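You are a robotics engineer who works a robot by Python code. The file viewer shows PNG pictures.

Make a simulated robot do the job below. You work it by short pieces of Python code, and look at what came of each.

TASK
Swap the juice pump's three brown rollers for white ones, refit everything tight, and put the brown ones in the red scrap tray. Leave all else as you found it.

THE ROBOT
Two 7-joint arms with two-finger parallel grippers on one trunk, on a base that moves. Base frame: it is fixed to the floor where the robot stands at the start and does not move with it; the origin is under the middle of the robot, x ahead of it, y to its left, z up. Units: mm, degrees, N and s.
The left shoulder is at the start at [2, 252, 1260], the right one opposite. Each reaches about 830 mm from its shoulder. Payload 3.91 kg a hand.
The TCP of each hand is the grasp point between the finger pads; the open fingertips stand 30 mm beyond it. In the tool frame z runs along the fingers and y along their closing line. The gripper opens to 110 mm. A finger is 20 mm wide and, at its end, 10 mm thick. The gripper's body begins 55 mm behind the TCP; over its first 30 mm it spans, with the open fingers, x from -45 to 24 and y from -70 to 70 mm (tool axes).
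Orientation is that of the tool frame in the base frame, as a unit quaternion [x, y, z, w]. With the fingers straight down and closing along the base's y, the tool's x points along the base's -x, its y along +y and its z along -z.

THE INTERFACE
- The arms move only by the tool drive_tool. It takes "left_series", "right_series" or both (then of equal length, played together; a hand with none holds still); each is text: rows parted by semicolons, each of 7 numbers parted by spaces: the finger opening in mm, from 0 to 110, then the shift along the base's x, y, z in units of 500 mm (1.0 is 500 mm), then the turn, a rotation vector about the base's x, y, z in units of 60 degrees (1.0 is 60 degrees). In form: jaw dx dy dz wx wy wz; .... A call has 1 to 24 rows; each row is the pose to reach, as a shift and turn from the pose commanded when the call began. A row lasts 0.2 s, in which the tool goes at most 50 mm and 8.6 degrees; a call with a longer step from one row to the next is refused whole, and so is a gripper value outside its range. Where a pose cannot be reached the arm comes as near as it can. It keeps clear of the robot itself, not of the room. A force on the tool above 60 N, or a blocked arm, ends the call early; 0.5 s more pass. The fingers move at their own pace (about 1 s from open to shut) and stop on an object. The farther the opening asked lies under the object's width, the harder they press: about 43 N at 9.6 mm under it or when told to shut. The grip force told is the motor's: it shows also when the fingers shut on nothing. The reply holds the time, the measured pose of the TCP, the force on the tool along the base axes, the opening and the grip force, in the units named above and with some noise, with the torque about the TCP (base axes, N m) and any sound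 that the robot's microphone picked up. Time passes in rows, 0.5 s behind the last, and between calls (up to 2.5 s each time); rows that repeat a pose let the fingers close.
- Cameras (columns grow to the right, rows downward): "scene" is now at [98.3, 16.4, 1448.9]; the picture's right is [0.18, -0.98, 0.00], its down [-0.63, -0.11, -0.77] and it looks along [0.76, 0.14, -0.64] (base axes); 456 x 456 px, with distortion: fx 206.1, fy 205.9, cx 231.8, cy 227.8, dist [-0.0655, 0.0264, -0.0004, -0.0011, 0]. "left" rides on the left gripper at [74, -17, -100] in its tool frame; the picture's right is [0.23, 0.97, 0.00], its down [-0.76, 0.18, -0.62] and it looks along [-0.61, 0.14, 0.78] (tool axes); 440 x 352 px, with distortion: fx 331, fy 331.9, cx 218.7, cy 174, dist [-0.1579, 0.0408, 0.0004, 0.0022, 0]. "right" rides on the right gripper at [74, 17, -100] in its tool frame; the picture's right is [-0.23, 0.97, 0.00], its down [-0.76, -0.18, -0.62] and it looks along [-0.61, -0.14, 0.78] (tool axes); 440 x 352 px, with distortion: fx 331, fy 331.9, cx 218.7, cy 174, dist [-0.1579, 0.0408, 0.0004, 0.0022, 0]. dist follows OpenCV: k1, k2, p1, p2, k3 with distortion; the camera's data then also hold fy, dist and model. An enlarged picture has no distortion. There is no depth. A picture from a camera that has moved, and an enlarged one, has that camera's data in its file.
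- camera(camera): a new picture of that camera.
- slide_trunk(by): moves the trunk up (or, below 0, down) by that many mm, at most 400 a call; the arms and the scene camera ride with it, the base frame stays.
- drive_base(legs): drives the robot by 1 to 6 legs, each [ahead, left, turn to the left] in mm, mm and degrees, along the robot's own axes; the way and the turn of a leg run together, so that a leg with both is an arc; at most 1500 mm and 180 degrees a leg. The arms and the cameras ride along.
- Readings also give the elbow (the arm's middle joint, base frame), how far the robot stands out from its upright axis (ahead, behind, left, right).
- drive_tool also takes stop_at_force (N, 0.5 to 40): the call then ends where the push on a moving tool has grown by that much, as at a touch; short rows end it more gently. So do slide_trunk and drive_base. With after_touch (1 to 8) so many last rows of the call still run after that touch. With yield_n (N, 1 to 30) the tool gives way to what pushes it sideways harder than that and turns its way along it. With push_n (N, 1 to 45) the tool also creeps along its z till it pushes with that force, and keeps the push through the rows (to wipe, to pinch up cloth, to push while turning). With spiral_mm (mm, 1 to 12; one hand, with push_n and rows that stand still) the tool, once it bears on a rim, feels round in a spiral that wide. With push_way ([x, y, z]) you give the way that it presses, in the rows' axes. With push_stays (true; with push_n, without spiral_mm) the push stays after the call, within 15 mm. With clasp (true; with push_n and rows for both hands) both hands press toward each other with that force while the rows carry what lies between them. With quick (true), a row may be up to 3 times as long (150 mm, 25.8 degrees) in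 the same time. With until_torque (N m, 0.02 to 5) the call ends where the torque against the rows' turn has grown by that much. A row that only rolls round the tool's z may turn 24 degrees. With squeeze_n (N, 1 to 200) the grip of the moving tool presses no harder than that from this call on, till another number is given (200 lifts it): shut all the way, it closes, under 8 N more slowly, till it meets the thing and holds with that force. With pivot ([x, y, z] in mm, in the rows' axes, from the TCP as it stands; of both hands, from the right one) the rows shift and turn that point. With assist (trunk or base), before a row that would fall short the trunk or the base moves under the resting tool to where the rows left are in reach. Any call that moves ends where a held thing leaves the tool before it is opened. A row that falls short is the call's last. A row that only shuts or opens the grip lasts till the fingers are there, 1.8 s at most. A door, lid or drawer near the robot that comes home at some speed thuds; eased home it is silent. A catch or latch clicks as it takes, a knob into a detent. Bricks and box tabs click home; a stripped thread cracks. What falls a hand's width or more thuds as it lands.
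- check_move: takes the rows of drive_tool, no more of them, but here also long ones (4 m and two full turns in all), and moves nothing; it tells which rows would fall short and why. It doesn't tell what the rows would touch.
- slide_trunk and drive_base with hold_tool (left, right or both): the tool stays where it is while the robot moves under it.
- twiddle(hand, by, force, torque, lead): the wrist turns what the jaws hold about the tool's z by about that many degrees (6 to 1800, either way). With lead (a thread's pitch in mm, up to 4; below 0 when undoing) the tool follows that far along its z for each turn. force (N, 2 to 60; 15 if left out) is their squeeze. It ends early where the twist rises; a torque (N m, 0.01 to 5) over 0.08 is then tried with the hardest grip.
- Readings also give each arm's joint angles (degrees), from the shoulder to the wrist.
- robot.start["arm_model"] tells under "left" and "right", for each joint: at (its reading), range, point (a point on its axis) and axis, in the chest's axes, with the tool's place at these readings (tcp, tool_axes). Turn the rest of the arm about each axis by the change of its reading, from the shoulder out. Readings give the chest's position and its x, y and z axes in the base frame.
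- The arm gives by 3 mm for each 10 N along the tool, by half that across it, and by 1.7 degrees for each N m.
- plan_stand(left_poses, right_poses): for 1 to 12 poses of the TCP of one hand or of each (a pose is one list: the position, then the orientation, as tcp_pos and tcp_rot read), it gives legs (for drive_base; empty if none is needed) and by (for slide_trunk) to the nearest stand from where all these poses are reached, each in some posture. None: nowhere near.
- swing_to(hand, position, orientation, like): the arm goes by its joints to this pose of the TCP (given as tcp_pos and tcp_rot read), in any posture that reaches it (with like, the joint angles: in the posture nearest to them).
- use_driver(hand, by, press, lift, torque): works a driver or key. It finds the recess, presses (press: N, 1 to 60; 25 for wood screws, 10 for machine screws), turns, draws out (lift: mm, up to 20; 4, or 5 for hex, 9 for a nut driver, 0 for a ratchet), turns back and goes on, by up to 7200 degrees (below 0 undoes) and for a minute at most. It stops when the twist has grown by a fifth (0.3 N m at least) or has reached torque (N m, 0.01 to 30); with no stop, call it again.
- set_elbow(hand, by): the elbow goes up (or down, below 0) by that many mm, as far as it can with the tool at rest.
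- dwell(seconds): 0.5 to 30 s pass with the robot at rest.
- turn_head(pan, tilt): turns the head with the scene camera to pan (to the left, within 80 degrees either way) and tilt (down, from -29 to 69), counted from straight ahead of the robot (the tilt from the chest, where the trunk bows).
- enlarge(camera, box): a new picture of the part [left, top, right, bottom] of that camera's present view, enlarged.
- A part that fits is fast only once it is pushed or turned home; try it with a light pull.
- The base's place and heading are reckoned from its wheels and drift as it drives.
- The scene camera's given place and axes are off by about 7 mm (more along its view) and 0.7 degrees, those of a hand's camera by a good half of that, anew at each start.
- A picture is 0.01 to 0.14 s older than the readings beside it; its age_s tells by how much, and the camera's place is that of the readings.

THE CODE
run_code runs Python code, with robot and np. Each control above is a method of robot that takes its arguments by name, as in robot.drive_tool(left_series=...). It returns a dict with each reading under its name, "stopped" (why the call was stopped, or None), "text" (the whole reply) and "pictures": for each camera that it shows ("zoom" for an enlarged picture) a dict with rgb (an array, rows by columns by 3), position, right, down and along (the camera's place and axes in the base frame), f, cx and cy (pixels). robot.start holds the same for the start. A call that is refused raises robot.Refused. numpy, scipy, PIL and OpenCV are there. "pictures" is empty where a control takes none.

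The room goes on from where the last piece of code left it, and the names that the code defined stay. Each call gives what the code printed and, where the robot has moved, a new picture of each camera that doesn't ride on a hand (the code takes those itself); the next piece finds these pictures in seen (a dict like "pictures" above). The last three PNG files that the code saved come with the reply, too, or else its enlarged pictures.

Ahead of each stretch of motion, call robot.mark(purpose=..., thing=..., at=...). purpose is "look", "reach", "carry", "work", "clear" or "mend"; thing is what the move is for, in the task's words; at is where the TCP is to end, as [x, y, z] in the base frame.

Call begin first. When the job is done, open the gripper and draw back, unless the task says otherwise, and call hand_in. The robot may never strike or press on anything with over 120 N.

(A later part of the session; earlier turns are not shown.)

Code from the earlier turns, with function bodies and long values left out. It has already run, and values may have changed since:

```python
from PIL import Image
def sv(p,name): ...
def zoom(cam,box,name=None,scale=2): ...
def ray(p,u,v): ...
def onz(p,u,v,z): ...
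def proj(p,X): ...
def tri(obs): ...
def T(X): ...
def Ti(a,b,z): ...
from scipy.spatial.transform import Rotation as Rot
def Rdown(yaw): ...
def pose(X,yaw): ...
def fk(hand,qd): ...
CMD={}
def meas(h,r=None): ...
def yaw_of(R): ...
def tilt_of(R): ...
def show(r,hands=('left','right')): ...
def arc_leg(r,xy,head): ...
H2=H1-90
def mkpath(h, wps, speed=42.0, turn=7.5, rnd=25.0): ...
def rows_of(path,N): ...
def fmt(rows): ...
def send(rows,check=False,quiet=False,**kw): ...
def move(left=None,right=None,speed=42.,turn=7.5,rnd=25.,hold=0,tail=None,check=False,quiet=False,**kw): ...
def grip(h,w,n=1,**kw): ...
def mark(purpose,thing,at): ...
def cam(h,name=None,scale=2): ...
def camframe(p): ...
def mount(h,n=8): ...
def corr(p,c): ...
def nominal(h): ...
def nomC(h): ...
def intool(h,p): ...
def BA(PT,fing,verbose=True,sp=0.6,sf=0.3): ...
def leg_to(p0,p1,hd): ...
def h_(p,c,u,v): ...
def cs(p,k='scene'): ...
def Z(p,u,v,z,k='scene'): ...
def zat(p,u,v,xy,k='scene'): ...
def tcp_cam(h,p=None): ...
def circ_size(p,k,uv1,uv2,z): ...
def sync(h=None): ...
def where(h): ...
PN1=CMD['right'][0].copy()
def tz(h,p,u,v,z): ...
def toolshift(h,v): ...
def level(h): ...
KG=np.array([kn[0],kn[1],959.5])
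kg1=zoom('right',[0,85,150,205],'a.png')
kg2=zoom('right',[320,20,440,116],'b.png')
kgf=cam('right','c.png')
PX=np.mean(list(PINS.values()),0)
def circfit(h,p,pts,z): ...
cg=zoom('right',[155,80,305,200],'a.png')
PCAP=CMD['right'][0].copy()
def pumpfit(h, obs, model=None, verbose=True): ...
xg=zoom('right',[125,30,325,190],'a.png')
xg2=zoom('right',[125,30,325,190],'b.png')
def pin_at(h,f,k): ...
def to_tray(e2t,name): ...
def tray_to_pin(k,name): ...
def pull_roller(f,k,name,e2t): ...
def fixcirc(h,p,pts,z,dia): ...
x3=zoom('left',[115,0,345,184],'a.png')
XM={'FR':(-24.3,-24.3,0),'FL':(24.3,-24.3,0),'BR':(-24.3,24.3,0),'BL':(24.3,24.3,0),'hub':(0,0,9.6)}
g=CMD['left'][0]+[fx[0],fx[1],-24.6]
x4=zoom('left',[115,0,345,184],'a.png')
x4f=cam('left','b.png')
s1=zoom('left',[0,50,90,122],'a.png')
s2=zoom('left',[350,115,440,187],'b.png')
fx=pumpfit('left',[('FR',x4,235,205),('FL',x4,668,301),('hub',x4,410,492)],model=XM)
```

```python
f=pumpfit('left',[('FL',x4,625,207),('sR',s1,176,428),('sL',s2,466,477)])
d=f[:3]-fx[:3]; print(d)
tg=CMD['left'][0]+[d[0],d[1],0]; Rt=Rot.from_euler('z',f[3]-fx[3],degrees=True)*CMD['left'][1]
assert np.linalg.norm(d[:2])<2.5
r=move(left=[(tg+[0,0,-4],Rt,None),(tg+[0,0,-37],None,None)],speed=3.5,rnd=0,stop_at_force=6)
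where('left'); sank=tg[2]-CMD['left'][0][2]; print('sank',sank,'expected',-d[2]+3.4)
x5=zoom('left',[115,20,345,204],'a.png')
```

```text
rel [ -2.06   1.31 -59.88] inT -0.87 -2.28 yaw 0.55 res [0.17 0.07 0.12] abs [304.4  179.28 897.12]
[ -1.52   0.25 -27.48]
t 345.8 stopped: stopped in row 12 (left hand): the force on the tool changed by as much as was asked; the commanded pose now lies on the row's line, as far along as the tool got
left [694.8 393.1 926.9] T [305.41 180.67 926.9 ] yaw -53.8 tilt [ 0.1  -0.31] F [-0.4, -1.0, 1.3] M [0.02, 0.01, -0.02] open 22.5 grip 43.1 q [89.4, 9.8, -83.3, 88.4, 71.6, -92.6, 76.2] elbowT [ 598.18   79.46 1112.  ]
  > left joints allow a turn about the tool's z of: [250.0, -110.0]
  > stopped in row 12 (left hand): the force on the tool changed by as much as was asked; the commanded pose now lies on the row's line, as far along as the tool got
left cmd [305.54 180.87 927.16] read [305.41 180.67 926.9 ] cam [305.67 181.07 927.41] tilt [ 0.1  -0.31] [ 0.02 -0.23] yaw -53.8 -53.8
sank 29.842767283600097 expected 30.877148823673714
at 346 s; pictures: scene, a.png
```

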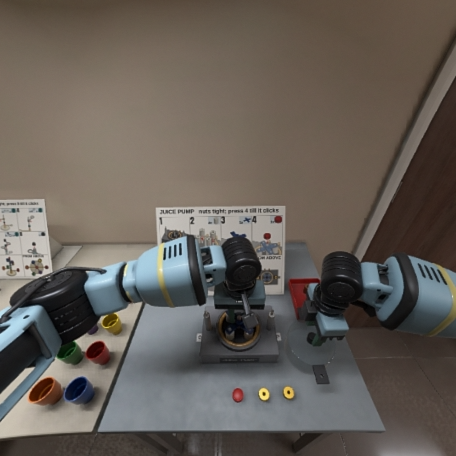

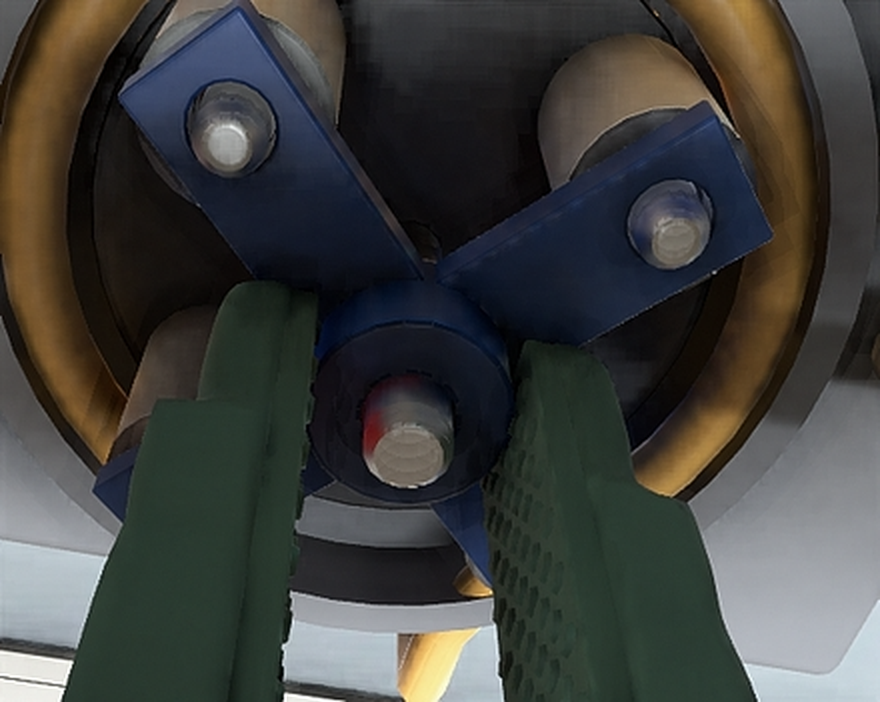

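```python
p=CMD['left'][0]; XSEAT=p.copy()
mark('clear','blue cross',p+[0,0,30])
r=grip('left',36,quiet=True)
mark('reach','red cap',PCAP)
r=move(left=[(p+[0,0,34],None,40),(Ti(309,70,955),None,None),(PCAP+[0,0,70],None,None),(PCAP+[0,0,26],Rdown(H2),None)],rnd=20)
where('left')
c2=zoom('left',[155,55,305,175],'a.png'); ps3=zoom('scene',[212,295,268,351],'b.png')
```

```text
t 348.1 stopped: None
left [615.2 506.2 853.4] T [308.94  42.41 853.4 ] yaw -53.2 tilt [-0.2  0.1] F [-0.3, 0.5, 0.7] M [0.0, 0.0, 0.01] open 39.8 grip 0.0 q [79.0, 13.2, -92.6, 110.2, 60.9, -91.1, 96.9] elbowT [ 616.86   51.11 1051.5 ]
  > left joints allow a turn about the tool's z of: [280.0, -90.0]
left cmd [310.15  42.05 855.52] read [308.94  42.41 853.4 ] cam [308.54  41.75 852.96] tilt [-0.2  0.1] [-0.18  0.18] yaw -53.2 -53.4
at 348 s; pictures: scene, a.png, b.png
```

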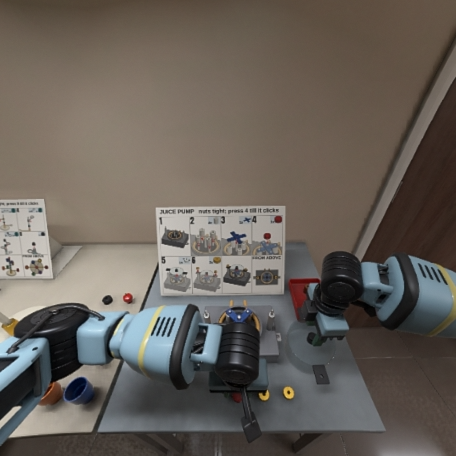

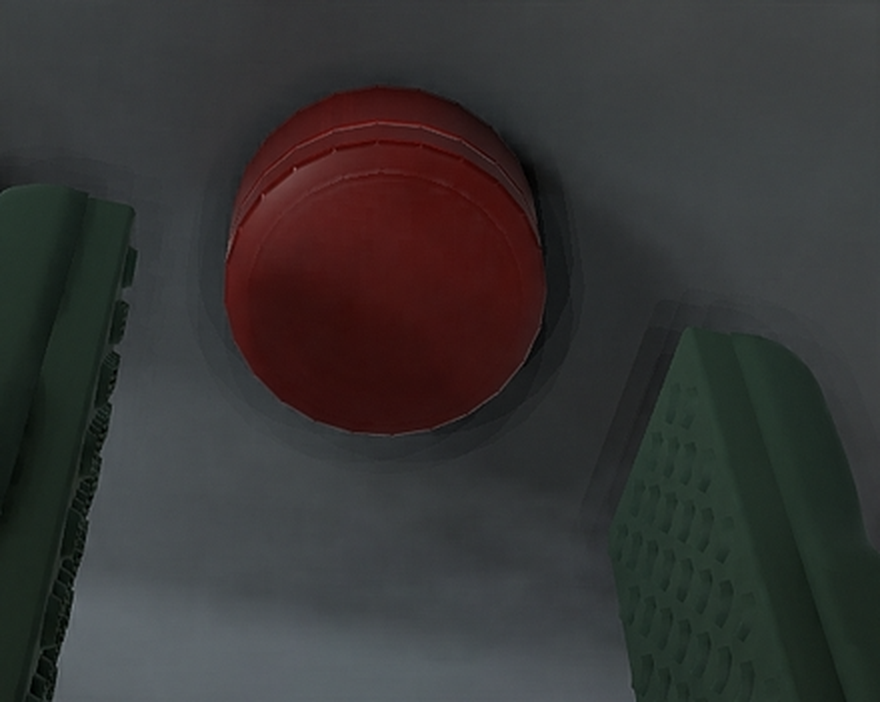

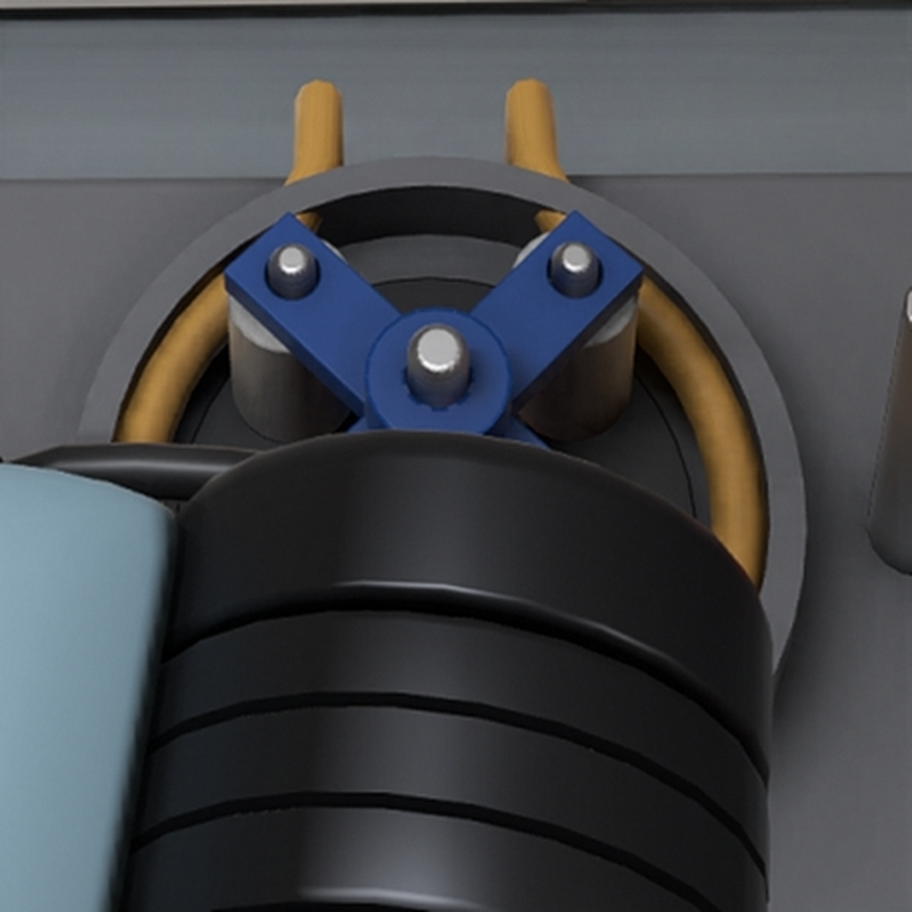

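```python
for z in (41,43,45,47): print('top',circfit('left',c2,[(383,142),(296,167),(462,160),(225,288),(546,288),(385,436),(278,398),(492,400)],z))
for z in (53,55,57): print('bottom',z,fixcirc('left',c2,[(385,86),(310,106),(258,152),(460,105),(510,145)],z,26))
for z in (45,47,49): print('ring',z,fixcirc('left',c2,[(385,123),(297,148),(465,142)],z,26))
# the first grip, right hand
for z in (15,17,19): print('cg top',circfit('right',cg,[(410,201),(315,228),(505,226),(410,502),(288,463),(530,460),(586,365)],z))
for z in (27,29,31): print('cg bottom',z,fixcirc('right',cg,[(410,126),(320,148),(500,150)],z,26)[0])
```

```text
top (array([ 1.66, -0.33, 41.  ]), np.float64(25.56357602545238), np.float64(0.04109551336301357))
top (array([ 0.69, -0.09, 43.  ]), np.float64(25.93666983176651), np.float64(0.041695291793378934))
top (array([-0.28,  0.16, 45.  ]), np.float64(26.309763638080618), np.float64(0.04229507022374428))
top (array([-1.25,  0.4 , 47.  ]), np.float64(26.68285744439474), np.float64(0.04289484865410537))
bottom 53 (array([ 1.21, -0.12]), array([ 0.06, -0.01, -0.02, -0.06,  0.01]))
bottom 55 (array([0.52, 0.06]), array([ 0.02, -0.02,  0.03, -0.07,  0.06]))
bottom 57 (array([-0.17,  0.23]), array([-0.01, -0.03,  0.08, -0.08,  0.11]))
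ring 45 (array([ 1.36, -0.25]), array([-0.01,  0.  ,  0.  ]))
ring 47 (array([ 0.61, -0.06]), array([-0.02,  0.01,  0.01]))
ring 49 (array([-0.15,  0.13]), array([-0.04,  0.02,  0.02]))
cg top (array([ 0.74,  0.31, 15.  ]), np.float64(25.59312740877467), np.float64(0.06445355900940122))
cg top (array([-0.52,  0.06, 17.  ]), np.float64(26.033526112012588), np.float64(0.06556265612572602))
cg top (array([-1.79, -0.19, 19.  ]), np.float64(26.47392481525049), np.float64(0.06667175324205206))
cg bottom 27 [0.38 0.2 ]
cg bottom 29 [-0.56  0.02]
cg bottom 31 [-1.5  -0.16]
at 348 s; pictures: none, as the robot has not moved
```

```python
g=toolshift('left',[0.55,0,22.5])
r=move(left=[(g,None,36)],speed=12,quiet=True)
r=grip('left',10); where('left')
c3=zoom('left',[155,70,305,190],'c.png')
mark('carry','red cap',[PX[0],PX[1],936])
r=move(left=[(g+[0,0,100],None,None),(Ti(307,100,968),None,None),([XSEAT[0],XSEAT[1],966],None,None),([XSEAT[0],XSEAT[1],953],None,None)],rnd=18)
where('left')
c4=zoom('left',[115,0,345,184],'a.png'); s1=zoom('left',[0,50,90,122]); s2=zoom('left',[350,115,440,187])
Image.fromarray(np.vstack([s1['rgb'],s2['rgb']])).resize((880,1404),Image.LANCZOS).save('b.png')
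```

```text
t 349.7 stopped: None
left [614.7 506.9 830.7] T [308.95  41.55 830.7 ] yaw -53.2 tilt [-0.2  0.1] F [-0.3, -0.1, 0.4] M [0.03, 0.0, 0.01] open 25.2 grip 42.8 q [77.2, 13.2, -94.1, 107.9, 58.5, -89.0, 95.6] elbowT [ 619.41   49.01 1041.6 ]
  > left joints allow a turn about the tool's z of: [280.0, -100.0]
left cmd [310.15  41.5  833.02] read [308.95  41.55 830.7 ] cam [308.37  43.02 831.52] tilt [-0.2  0.1] [-0.28  0.12] yaw -53.2 -53.4
t 351.7 stopped: None
left [695.3 392.6 952.2] T [305.52 181.37 952.2 ] yaw -53.2 tilt [-0.2  0.1] F [0.4, -0.6, 0.3] M [-0.01, -0.02, 0.0] open 25.2 grip 42.7 q [90.7, 9.6, -80.8, 89.0, 73.3, -95.6, 76.7] elbowT [ 595.12   83.91 1119.3 ]
  > left joints allow a turn about the tool's z of: [250.0, -100.0]
left cmd [305.54 180.87 953.  ] read [305.52 181.37 952.2 ] cam [303.81 181.54 952.14] tilt [-0.2  0.1] [-0.29 -0.15] yaw -53.2 -53.4
at 352 s; pictures: scene, c.png, a.png, b.png
```

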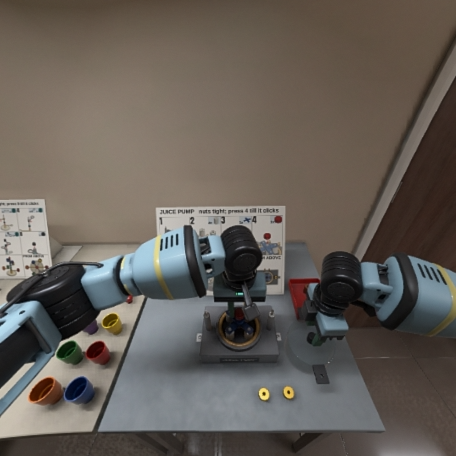

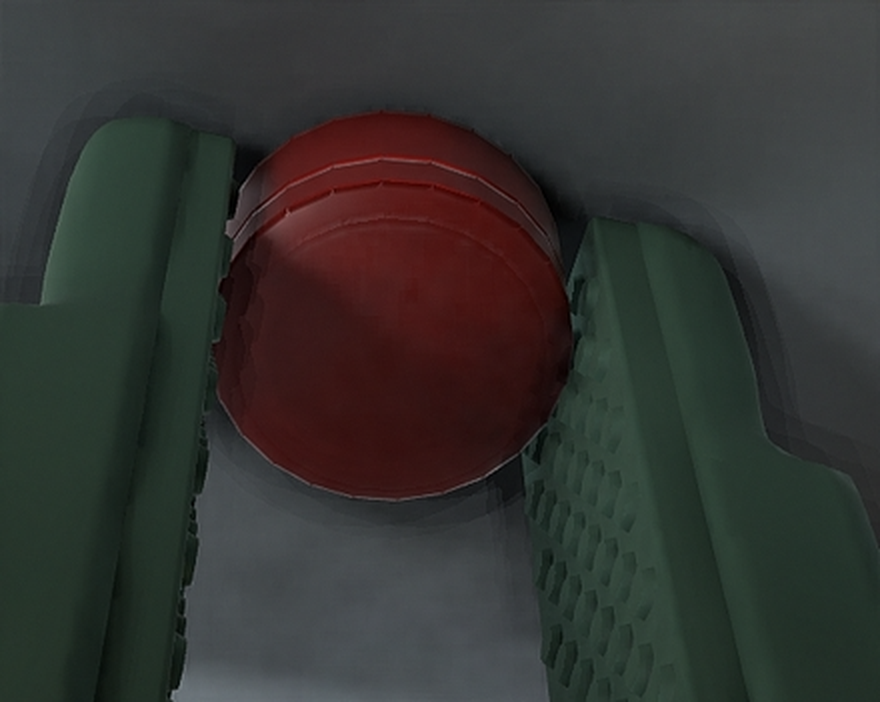

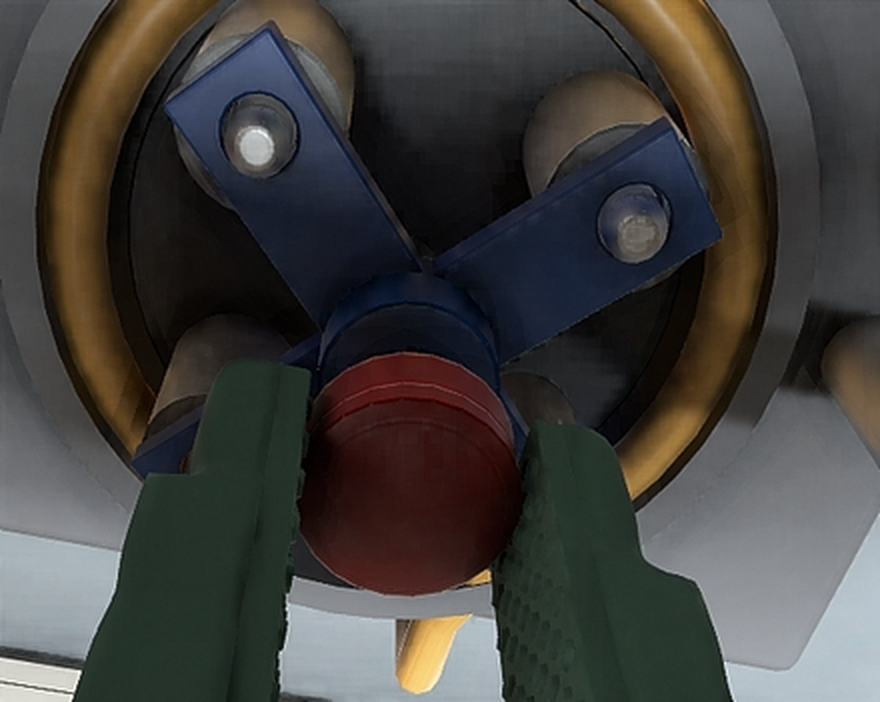

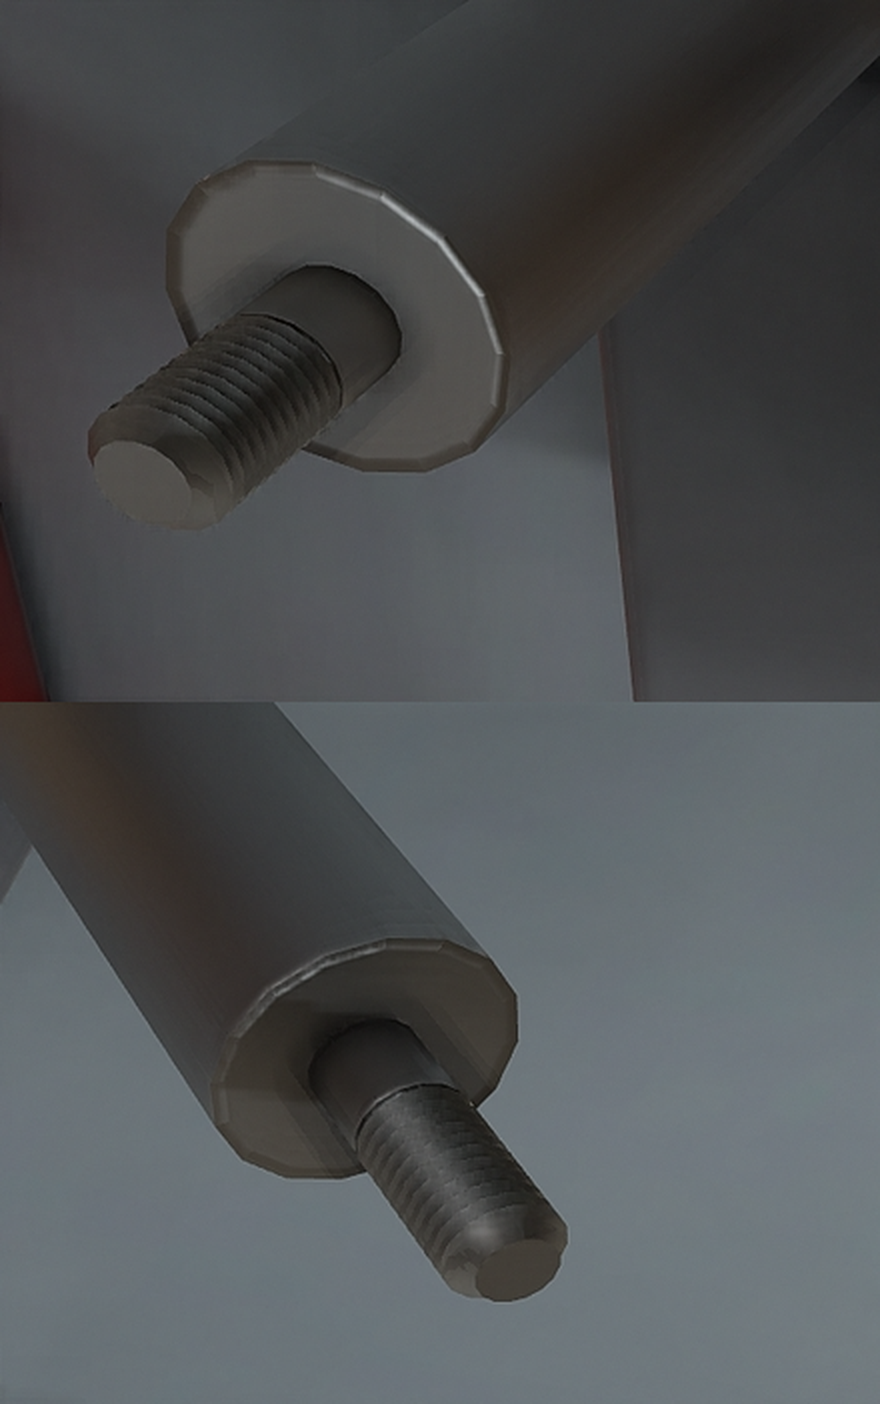

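```python
f=pumpfit('left',[('FR',c4,256,147),('FL',c4,638,236),('sR',s1,143,484),('sL',s2,517,1270-702)])
print('pump in tool',CMD['left'][1].inv().apply(f[:3]))
for z in (19,21,23): print('top',circfit('left',c3,[(383,183),(289,212),(475,200),(216,360),(572,345),(385,500),(280,470),(500,465)],z))
for z in (30,32,34): print('bottom',z,fixcirc('left',c3,[(388,112),(305,135),(250,180),(475,130),(530,175)],z,26)[0],fixcirc('left',c4,[(405,352),(350,367),(460,365)],z,26)[0])
for z in (48,50): print('hub top front',fixcirc('left',c4,[(410,303),(350,323),(470,322)],z,24)[0])
```

```text
rel [ -0.46   1.16 -54.74] inT 0.32 -1.20 yaw 0.50 res [0.13 0.19 0.17 0.18] abs [305.87 179.67 898.26]
pump in tool [ 1.2   0.32 54.74]
top (array([ 1.73, -0.08, 19.  ]), np.float64(25.366940722708208), np.float64(0.16496771851608866))
top (array([ 0.58,  0.22, 21.  ]), np.float64(25.80796819281572), np.float64(0.16783583321473766))
top (array([-0.58,  0.52, 23.  ]), np.float64(26.248995662923225), np.float64(0.17070394791338492))
bottom 30 [1.54 0.11] [ 1.7  -0.21]
bottom 32 [0.72 0.32] [0.87 0.  ]
bottom 34 [-0.09  0.53] [0.03 0.22]
hub top front [1.54 0.49]
hub top front [0.8  0.69]
at 352 s; pictures: none, as the robot has not moved
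```

```python
tg=toolshift('left',[0.9,0.1,0])
mark('work','red cap',tg+[0,0,-15])
r=move(left=[(tg+[0,0,-3],None,None),(tg+[0,0,-25],None,None)],speed=2.2,rnd=0,stop_at_force=24)
where('left'); print('sank',tg[2]-CMD['left'][0][2])
c5=zoom('left',[115,20,345,204],'a.png')
```

```text
t 354.5 stopped: None
left [694.3 392.  937.8] T [304.36 181.25 937.8 ] yaw -53.2 tilt [-0.31 -0.1 ] F [2.2, 1.3, 21.4] M [0.17, 0.03, 0.0] open 25.2 grip 43.4 q [89.2, 9.6, -81.5, 88.4, 71.8, -94.3, 76.3] elbowT [ 597.44   79.78 1113.8 ]
  > left joints allow a turn about the tool's z of: [250.0, -110.0]
  > heard: snap
left cmd [305.64 179.97 928.  ] read [304.36 181.25 937.8 ] cam [304.64 180.83 937.29] tilt [-0.31 -0.1 ] [-0.2  -0.23] yaw -53.2 -53.3
sank 25.0
at 355 s; pictures: scene, a.png
```

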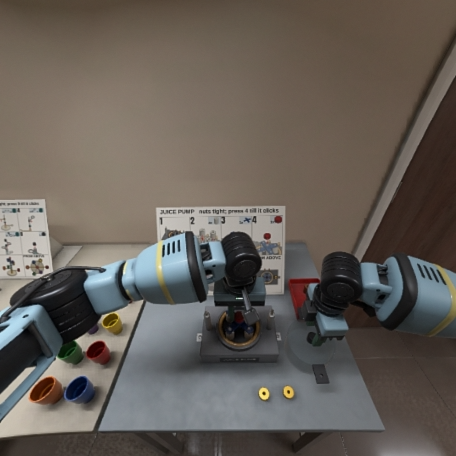

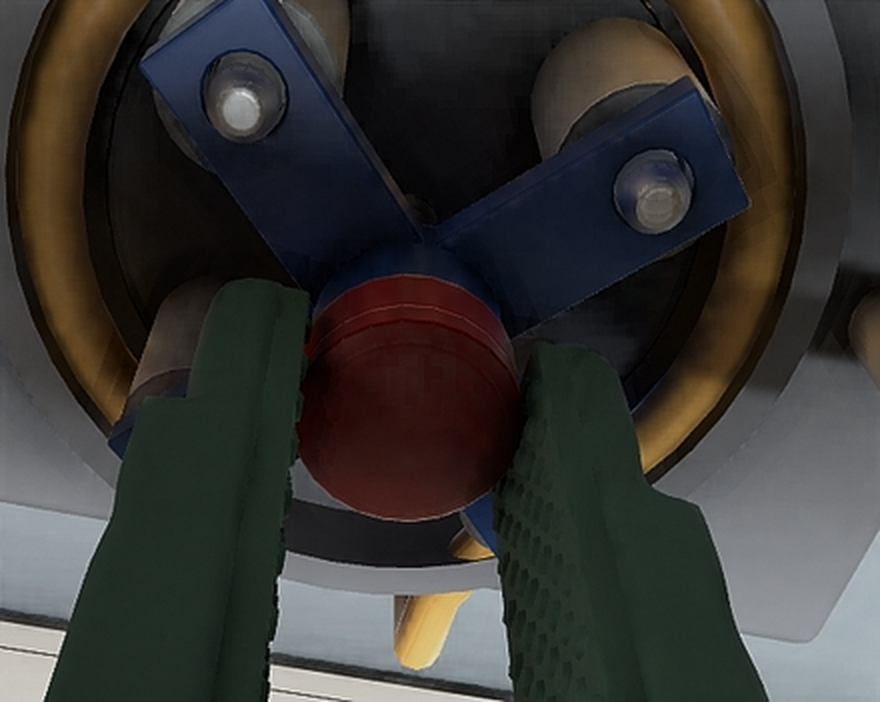

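```python
p=CMD['left'][0]
mark('work','red cap',p+[0,0,10])
r=move(left=[(p+[0,0,12.6],None,None)],speed=3.5,hold=3)
where('left')
c6=zoom('left',[115,20,345,204],'a.png')
pumpfit('left',[('FR',c5,238,106),('FL',c5,658,203)]);
```

```text
t 356.2 stopped: None
left [694.4 391.9 937.8] T [304.38 181.39 937.8 ] yaw -53.2 tilt [-0.2  0.1] F [-0.9, -0.2, -6.2] M [-0.01, -0.02, -0.03] open 25.2 grip 42.9 q [90.0, 9.8, -82.4, 88.7, 72.7, -93.7, 76.7] elbowT [ 597.7   81.1 1113.6]
  > left joints allow a turn about the tool's z of: [250.0, -100.0]
left cmd [305.64 179.97 940.6 ] read [304.38 181.39 937.8 ] cam [305.08 180.96 936.77] tilt [-0.2  0.1] [-0.29 -0.06] yaw -53.2 -53.4
rel [ -0.67   0.6  -39.32] inT -0.18 -0.88 yaw 0.25 res [0. 0.] abs [305.46 179.09 901.28]
at 356 s; pictures: scene, a.png
```

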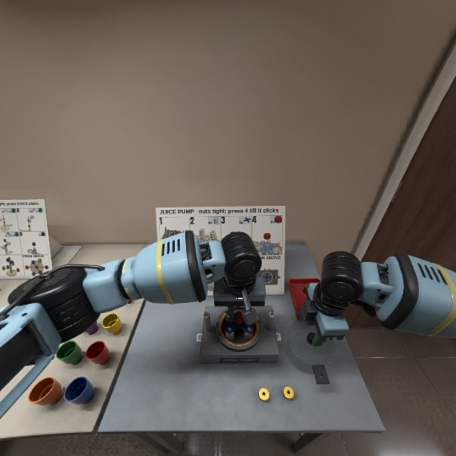

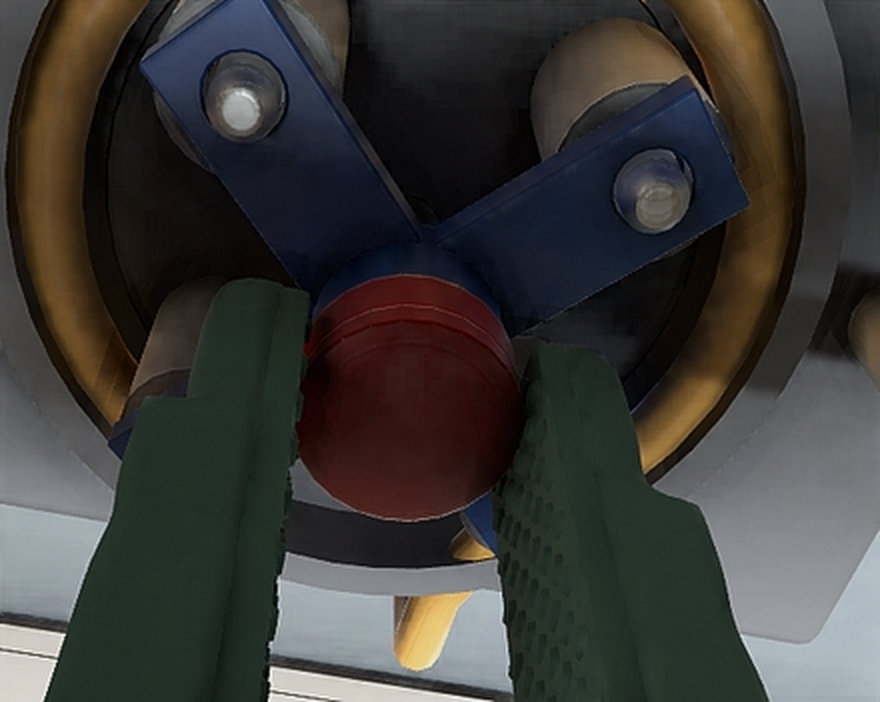

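```python
p=CMD['left'][0]
mark('clear','red cap',Ti(590,50,1020))
r=grip('left',40,quiet=True)
r=move(left=[(p+[0,0,55],None,None),(Ti(400,110,1010),None,None),(Ti(590,50,1020),Rdown(H2+10),None)],rnd=25)
ps4=zoom('scene',[212,295,268,351],'c.png')
k4=zoom('right',[155,55,305,175],'a.png'); k4f=cam('right','b.png')
where('right')
```

```text
t 360.2 stopped: None
left [ 845.1  666.4 1019.5] T [ 589.02   50.86 1019.5 ] yaw -43.4 tilt [-0.19 -0.17] F [-0.7, -0.6, 0.2] M [-0.03, 0.01, 0.03] open 39.8 grip 0.0 q [90.6, 67.1, -72.1, 137.6, 87.4, -96.0, 78.8] elbowT [ 865.07  -87.55 1177.1 ]
  > left joints allow a turn about the tool's z of: [250.0, -90.0]
right cmd [118.85 146.15 917.06] read [119.64 148.21 915.3 ] cam [119.9  148.15 915.94] tilt [ 0.14 -0.07] [ 0.13 -0.21] yaw 36.7 36.8
at 360 s; pictures: scene, c.png, a.png, b.png
```

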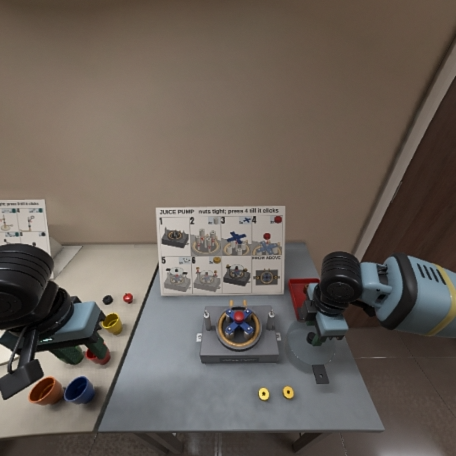

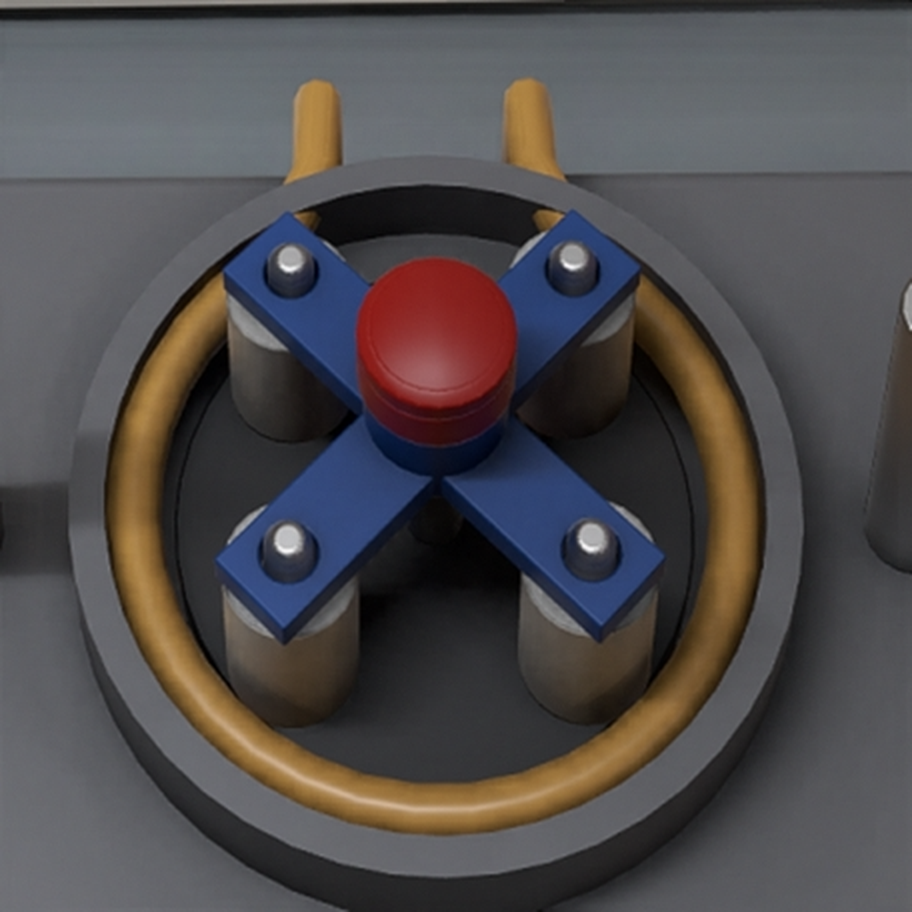

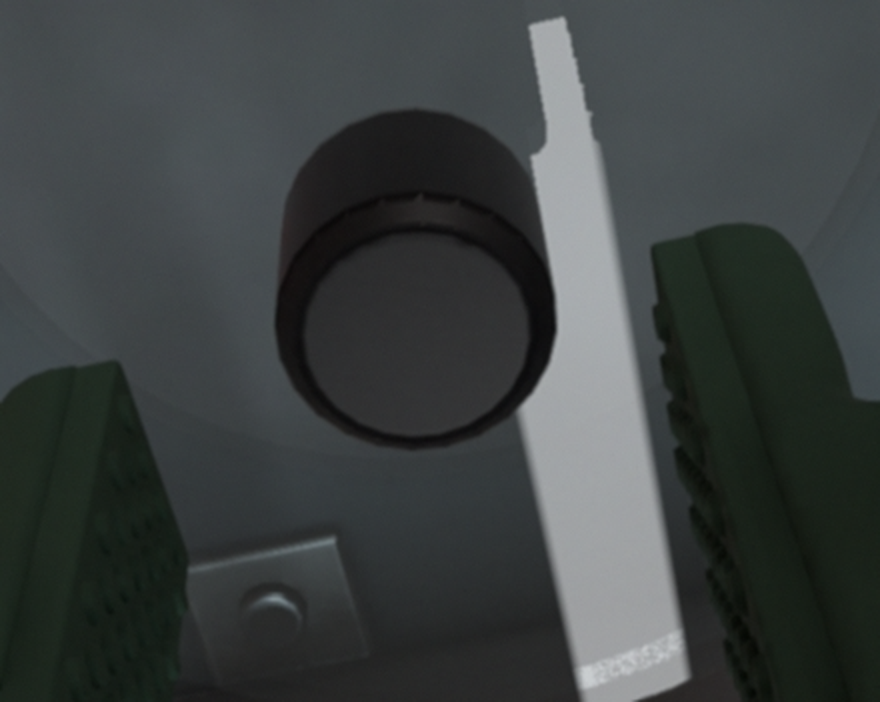

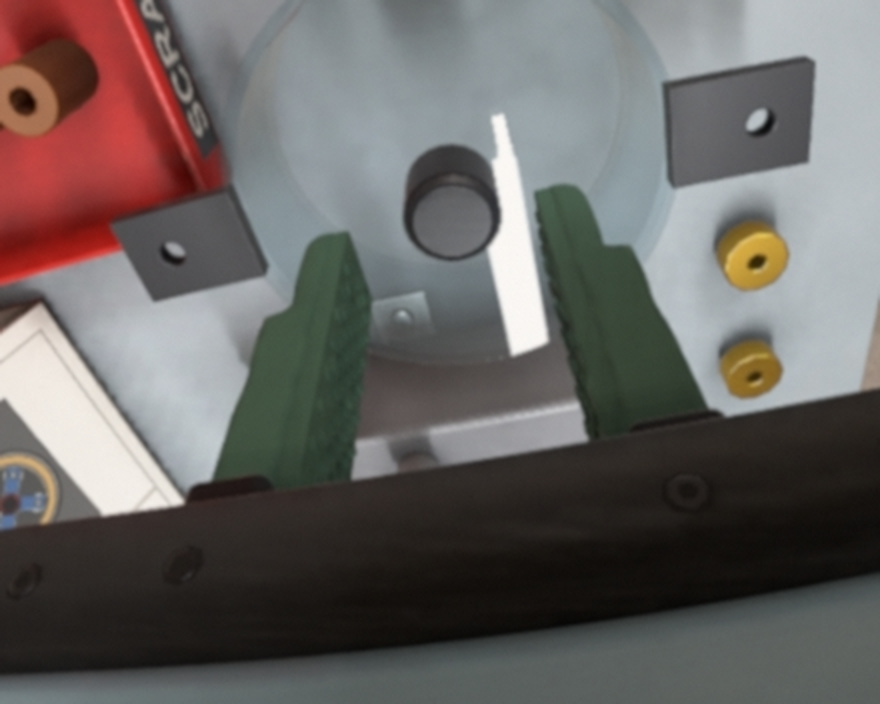

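```python
kt=tz('right',k4,417,335,43.7); print(kt)
g=toolshift('right',[kt[0],kt[1],28.0])
mark('reach','cover',g)
r=move(right=[(g,None,34)],speed=14,quiet=True)
r=grip('right',10); where('right')
mark('carry','cover',KG)
w=[(g+[0,0,135],Rdown(H2+88),None),(Ti(200,160,1048),Rdown(H2+45),None),([KG[0],KG[1],1050],Rdown(H2+1),None),([KG[0],KG[1],1020],Rdown(H2),None),([KG[0],KG[1],986],None,None)]
r=move(right=w,rnd=16,speed=38)
where('right')
d1=zoom('right',[0,85,150,205],'a.png'); d2=zoom('right',[320,20,440,116],'b.png'); df=cam('right','c.png')
```

```text
[-0.52  1.14 43.7 ]
t 361.7 stopped: None
right [525.5 310.4 888.8] T [120.19 146.12 888.8 ] yaw 36.7 tilt [-0.11 -0.04] F [0.6, 0.3, 0.1] M [0.01, 0.02, -0.03] open 23.1 grip 43.0 q [82.1, 45.6, -82.8, 112.8, 69.3, -86.6, -22.8] elbowT [-148.44    1.82 1108.6 ]
  > right joints allow a turn about the tool's z of: [210.0, -150.0]
right cmd [119.36 145.01 889.06] read [120.19 146.12 888.8 ] cam [121.99 145.47 889.05] tilt [-0.11 -0.04] [ 0.12 -0.17] yaw 36.7 36.8
t 365.8 stopped: None
right [696.1 392.4 985. ] T [306.04 182.   985.  ] yaw -53.5 tilt [-0.05 -0.1 ] F [-0.7, -0.2, -2.1] M [-0.04, 0.0, -0.03] open 23.0 grip 43.1 q [95.9, 14.6, -81.7, 94.0, 79.0, -96.0, 78.7] elbowT [  12.61   91.89 1149.  ]
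  > right joints allow a turn about the tool's z of: [100.0, -250.0]
right cmd [305.59 180.63 986.  ] read [306.04 182.   985.  ] cam [306.66 182.63 983.23] tilt [-0.05 -0.1 ] [-0.08  0.02] yaw -53.5 -53.5
at 366 s; pictures: scene, a.png, b.png, c.png
```

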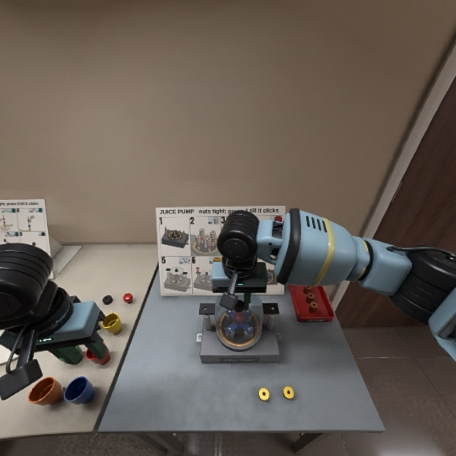

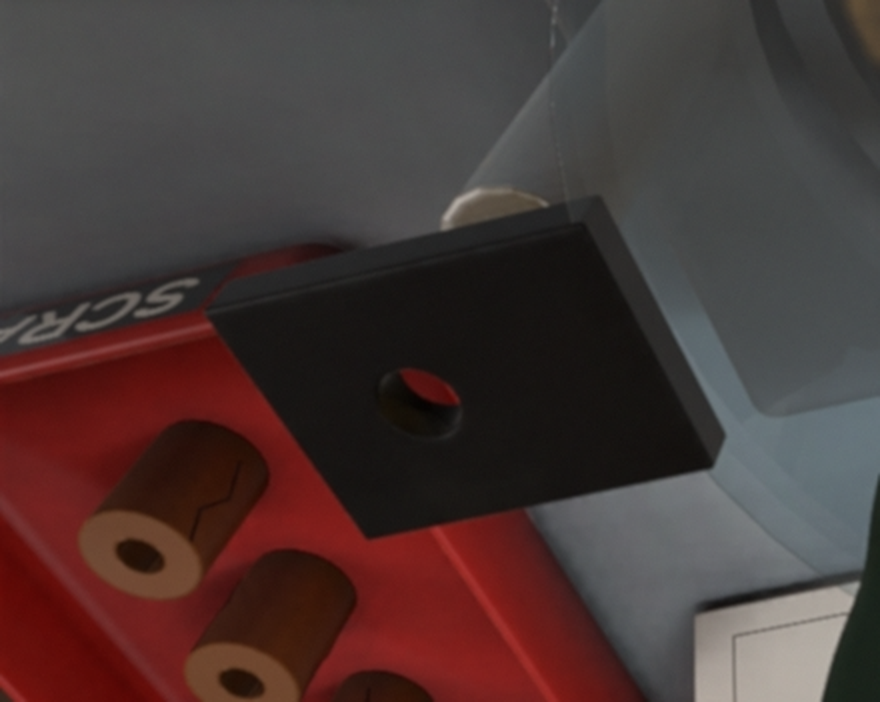

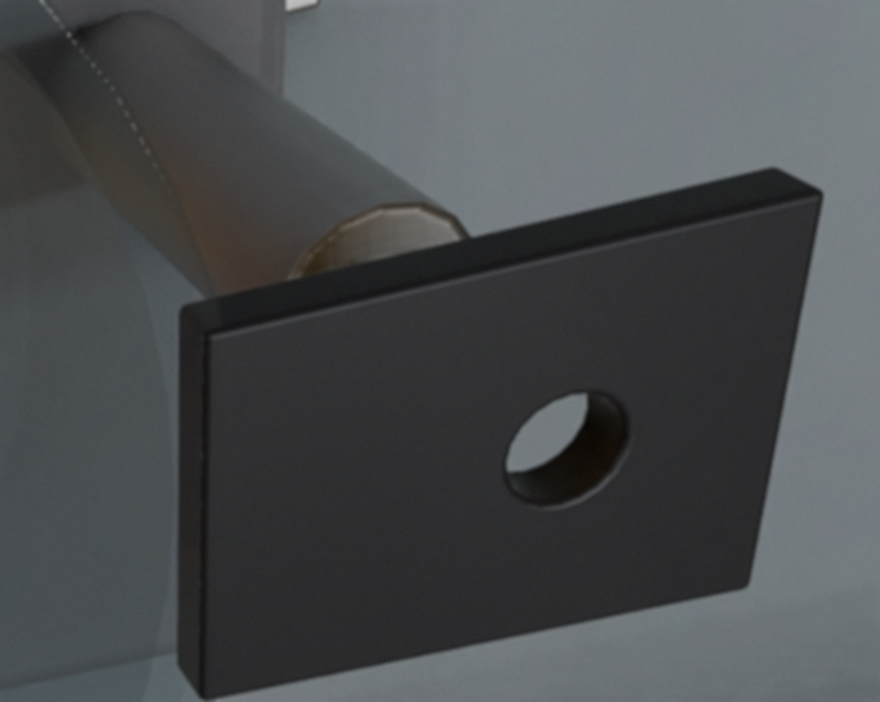

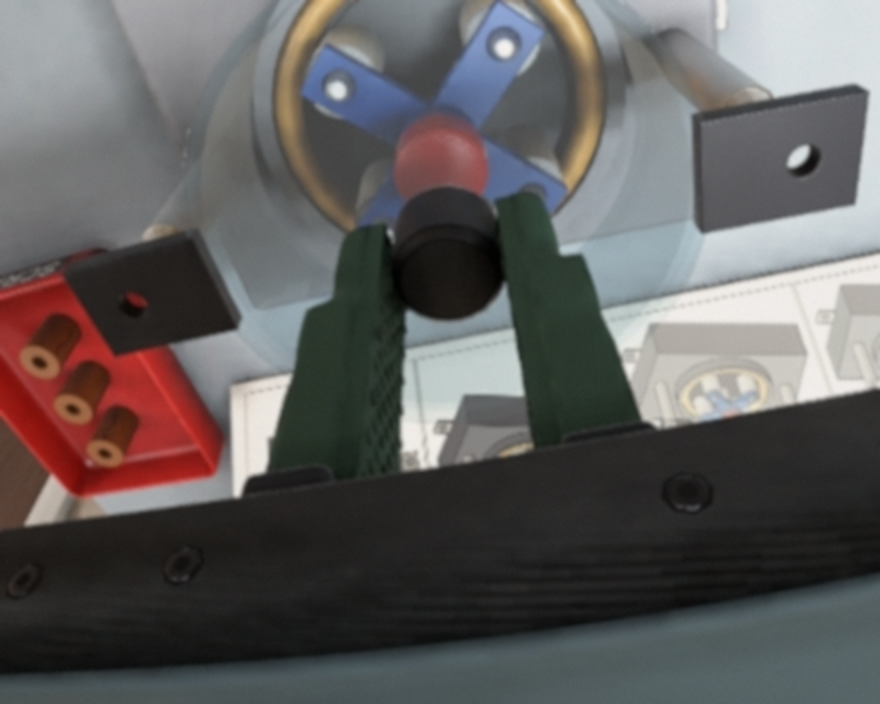

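```python
d3=zoom('right',[140,0,290,120],'a.png')
EM={'hR':(-82.5,0,0),'hL':(82.5,0,0)}
fe=pumpfit('right',[('hR',d1,419,403),('hL',d2,567,449)],model=EM)
print('first grip:'); fe0=pumpfit('right',[('hR',kg1,418,418),('hL',kg2,565,472)],model=EM); f0=pumpfit('right',[('sR',kg1,366,497),('sL',kg2,657,547)])
```

```text
rel [ -1.41   1.39 -33.64] inT -0.30 -1.96 yaw 0.57 res [0. 0.] abs [305.29 178.67 952.36]
first grip:
rel [ -1.02   0.25 -32.76] inT -0.67 -0.81 yaw 0.52 res [0. 0.] abs [304.93 179.81 953.24]
rel [ -1.08   0.42 -62.62] inT -0.62 -0.99 yaw 0.57 res [0. 0.] abs [304.98 179.64 923.38]
at 366 s; pictures: a.png
```

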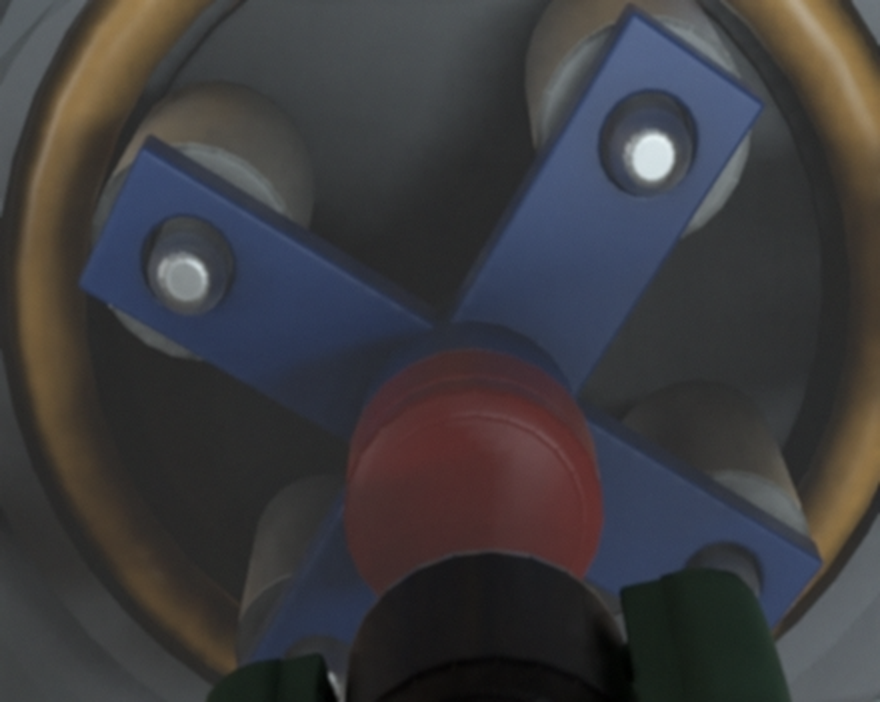

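```python
f=pumpfit('right',[('FR',d3,182,276),('FL',d3,653,158)])
print('first grip pins');fk_=pumpfit('right',[('FR',kgf,329,120),('FL',kgf,518,76)])
for z in (62,63,64,65):
    a=fixcirc('right',d1,[(443,215),(465,194),(495,187),(525,194),(545,206)],z,16.5); b=fixcirc('right',d2,[(292,273),(320,235),(385,205),(425,207),(465,232)],z,16.5)
    print(z,a[0],b[0],'mid',(a[0]+b[0])/2,'dist',np.linalg.norm(a[0]-b[0]))
print('ears in tool',CMD['right'][1].inv().apply(fe[:3]),'pump in tool',CMD['right'][1].inv().apply(f[:3]))
```

```text
rel [ -2.21   0.33 -87.3 ] inT -1.58 -1.58 yaw 0.08 res [0. 0.] abs [304.01 179.04 898.7 ]
first grip pins
rel [ -1.04   0.05 -63.48] inT -0.81 -0.66 yaw -0.16 res [0. 0.] abs [304.79 179.97 922.52]
62 [ 15.08 -81.45] [ 2.82 80.1 ] mid [ 8.95 -0.68] dist 162.01493416128267
63 [ 14.66 -82.05] [ 2.44 80.49] mid [ 8.55 -0.78] dist 163.004021169525
64 [ 14.24 -82.65] [ 2.06 80.89] mid [ 8.15 -0.88] dist 163.9932050303811
65 [ 13.83 -83.25] [ 1.69 81.29] mid [ 7.76 -0.98] dist 164.98247567731727
ears in tool [ 1.96 -0.3  33.64] pump in tool [ 1.58 -1.58 87.3 ]
at 366 s; pictures: none, as the robot has not moved
```

```python
tg=toolshift('right',[-0.2,-1.2,0])
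r=move(right=[(tg+[0,0,-2],None,None),(tg+[0,0,-30],None,None)],speed=3.2,rnd=0,stop_at_force=7)
where('right'); sank=tg[2]-CMD['right'][0][2]; print('sank',sank)
d4=zoom('right',[0,85,150,205],'a.png'); d5=zoom('right',[320,20,440,116],'b.png')
```

```text
t 368.6 stopped: stopped in row 11 (right hand): the force on the tool changed by as much as was asked; the commanded pose now lies on the row's line, as far along as the tool got
right [694.7 392.1 962. ] T [304.74 181.41 962.  ] yaw -53.5 tilt [-0.1   0.05] F [1.3, 0.1, 0.3] M [-0.02, 0.0, 0.01] open 23.0 grip 43.2 q [94.1, 14.7, -83.9, 93.3, 77.2, -93.4, 78.1] elbowT [  10.27   91.03 1140.9 ]
  > right joints allow a turn about the tool's z of: [100.0, -250.0]
  > stopped in row 11 (right hand): the force on the tool changed by as much as was asked; the commanded pose now lies on the row's line, as far along as the tool got
right cmd [305.3  182.23 961.11] read [304.74 181.41 962.  ] cam [305.86 183.06 960.21] tilt [-0.1   0.05] [-0.08  0.04] yaw -53.5 -53.3
sank 24.894628144910826
at 369 s; pictures: scene, a.png, b.png
```

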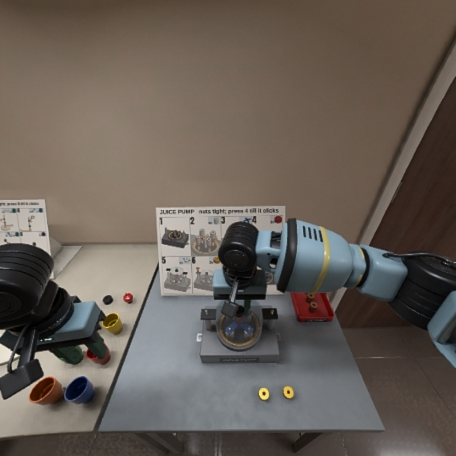

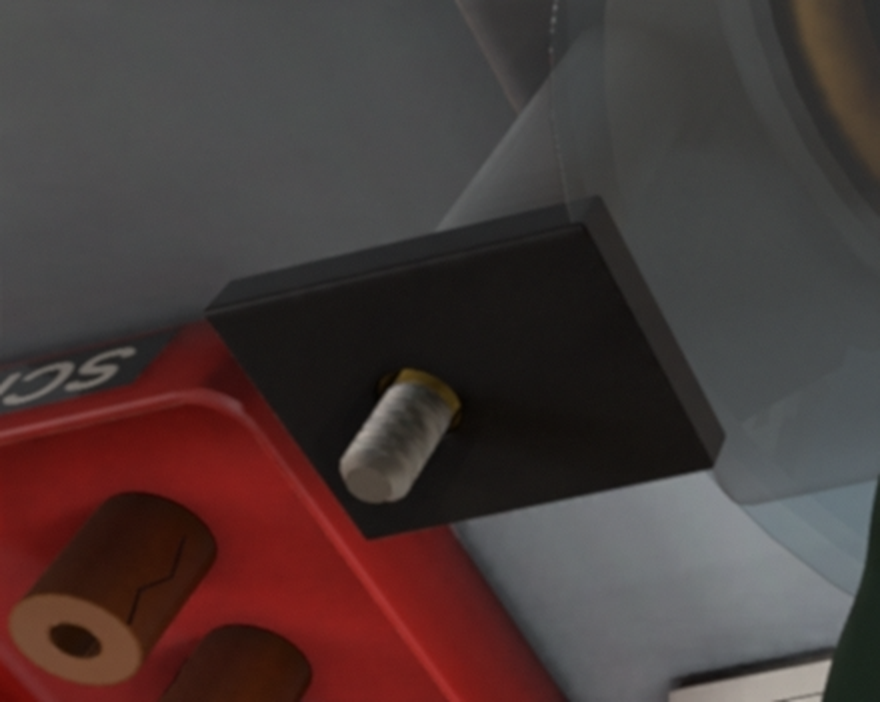

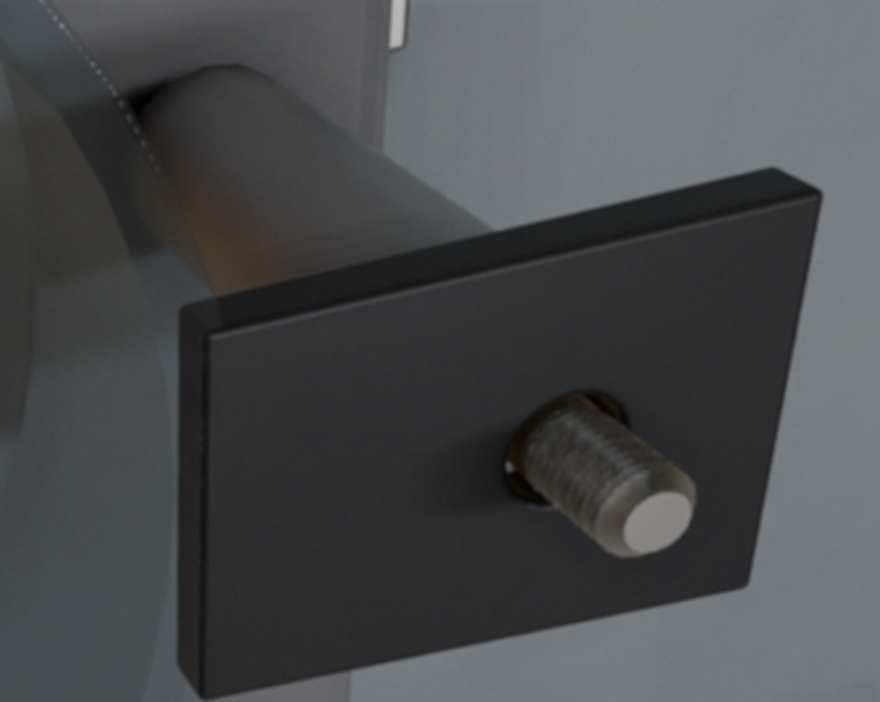

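```python
p=CMD['right'][0]
mark('clear','cover',p+[0,0,30])
r=grip('right',38,quiet=True)
mark('reach','right nut',PN1)
r=move(right=[(p+[0,0,30],Rdown(H2+3),40),(Ti(240,85,992),Rdown(-5),None),(PN1+[0,0,105],Rdown(40),None),(PN1+[0,0,26],Rdown(65),None)],turn=8,rnd=20)
where('right')
n2=zoom('right',[155,55,305,175],'a.png'); cvs=zoom('scene',[195,295,285,385],'b.png')
```

```text
t 372.9 stopped: None
right [520.3 435.  856.2] T [190.3   42.99 856.2 ] yaw 64.8 tilt [-0.1  -0.06] F [-0.4, 0.4, 0.0] M [0.01, -0.02, -0.01] open 39.7 grip 0.1 q [86.8, 37.3, -101.4, 125.7, 62.4, -80.9, -25.3] elbowT [-111.77   33.78 1107.7 ]
  > right joints allow a turn about the tool's z of: [220.0, -160.0]
right cmd [189.36  44.41 857.07] read [190.3   42.99 856.2 ] cam [191.59  43.71 856.69] tilt [-0.1  -0.06] [0.02 0.07] yaw 64.8 64.9
at 373 s; pictures: scene, a.png, b.png
```

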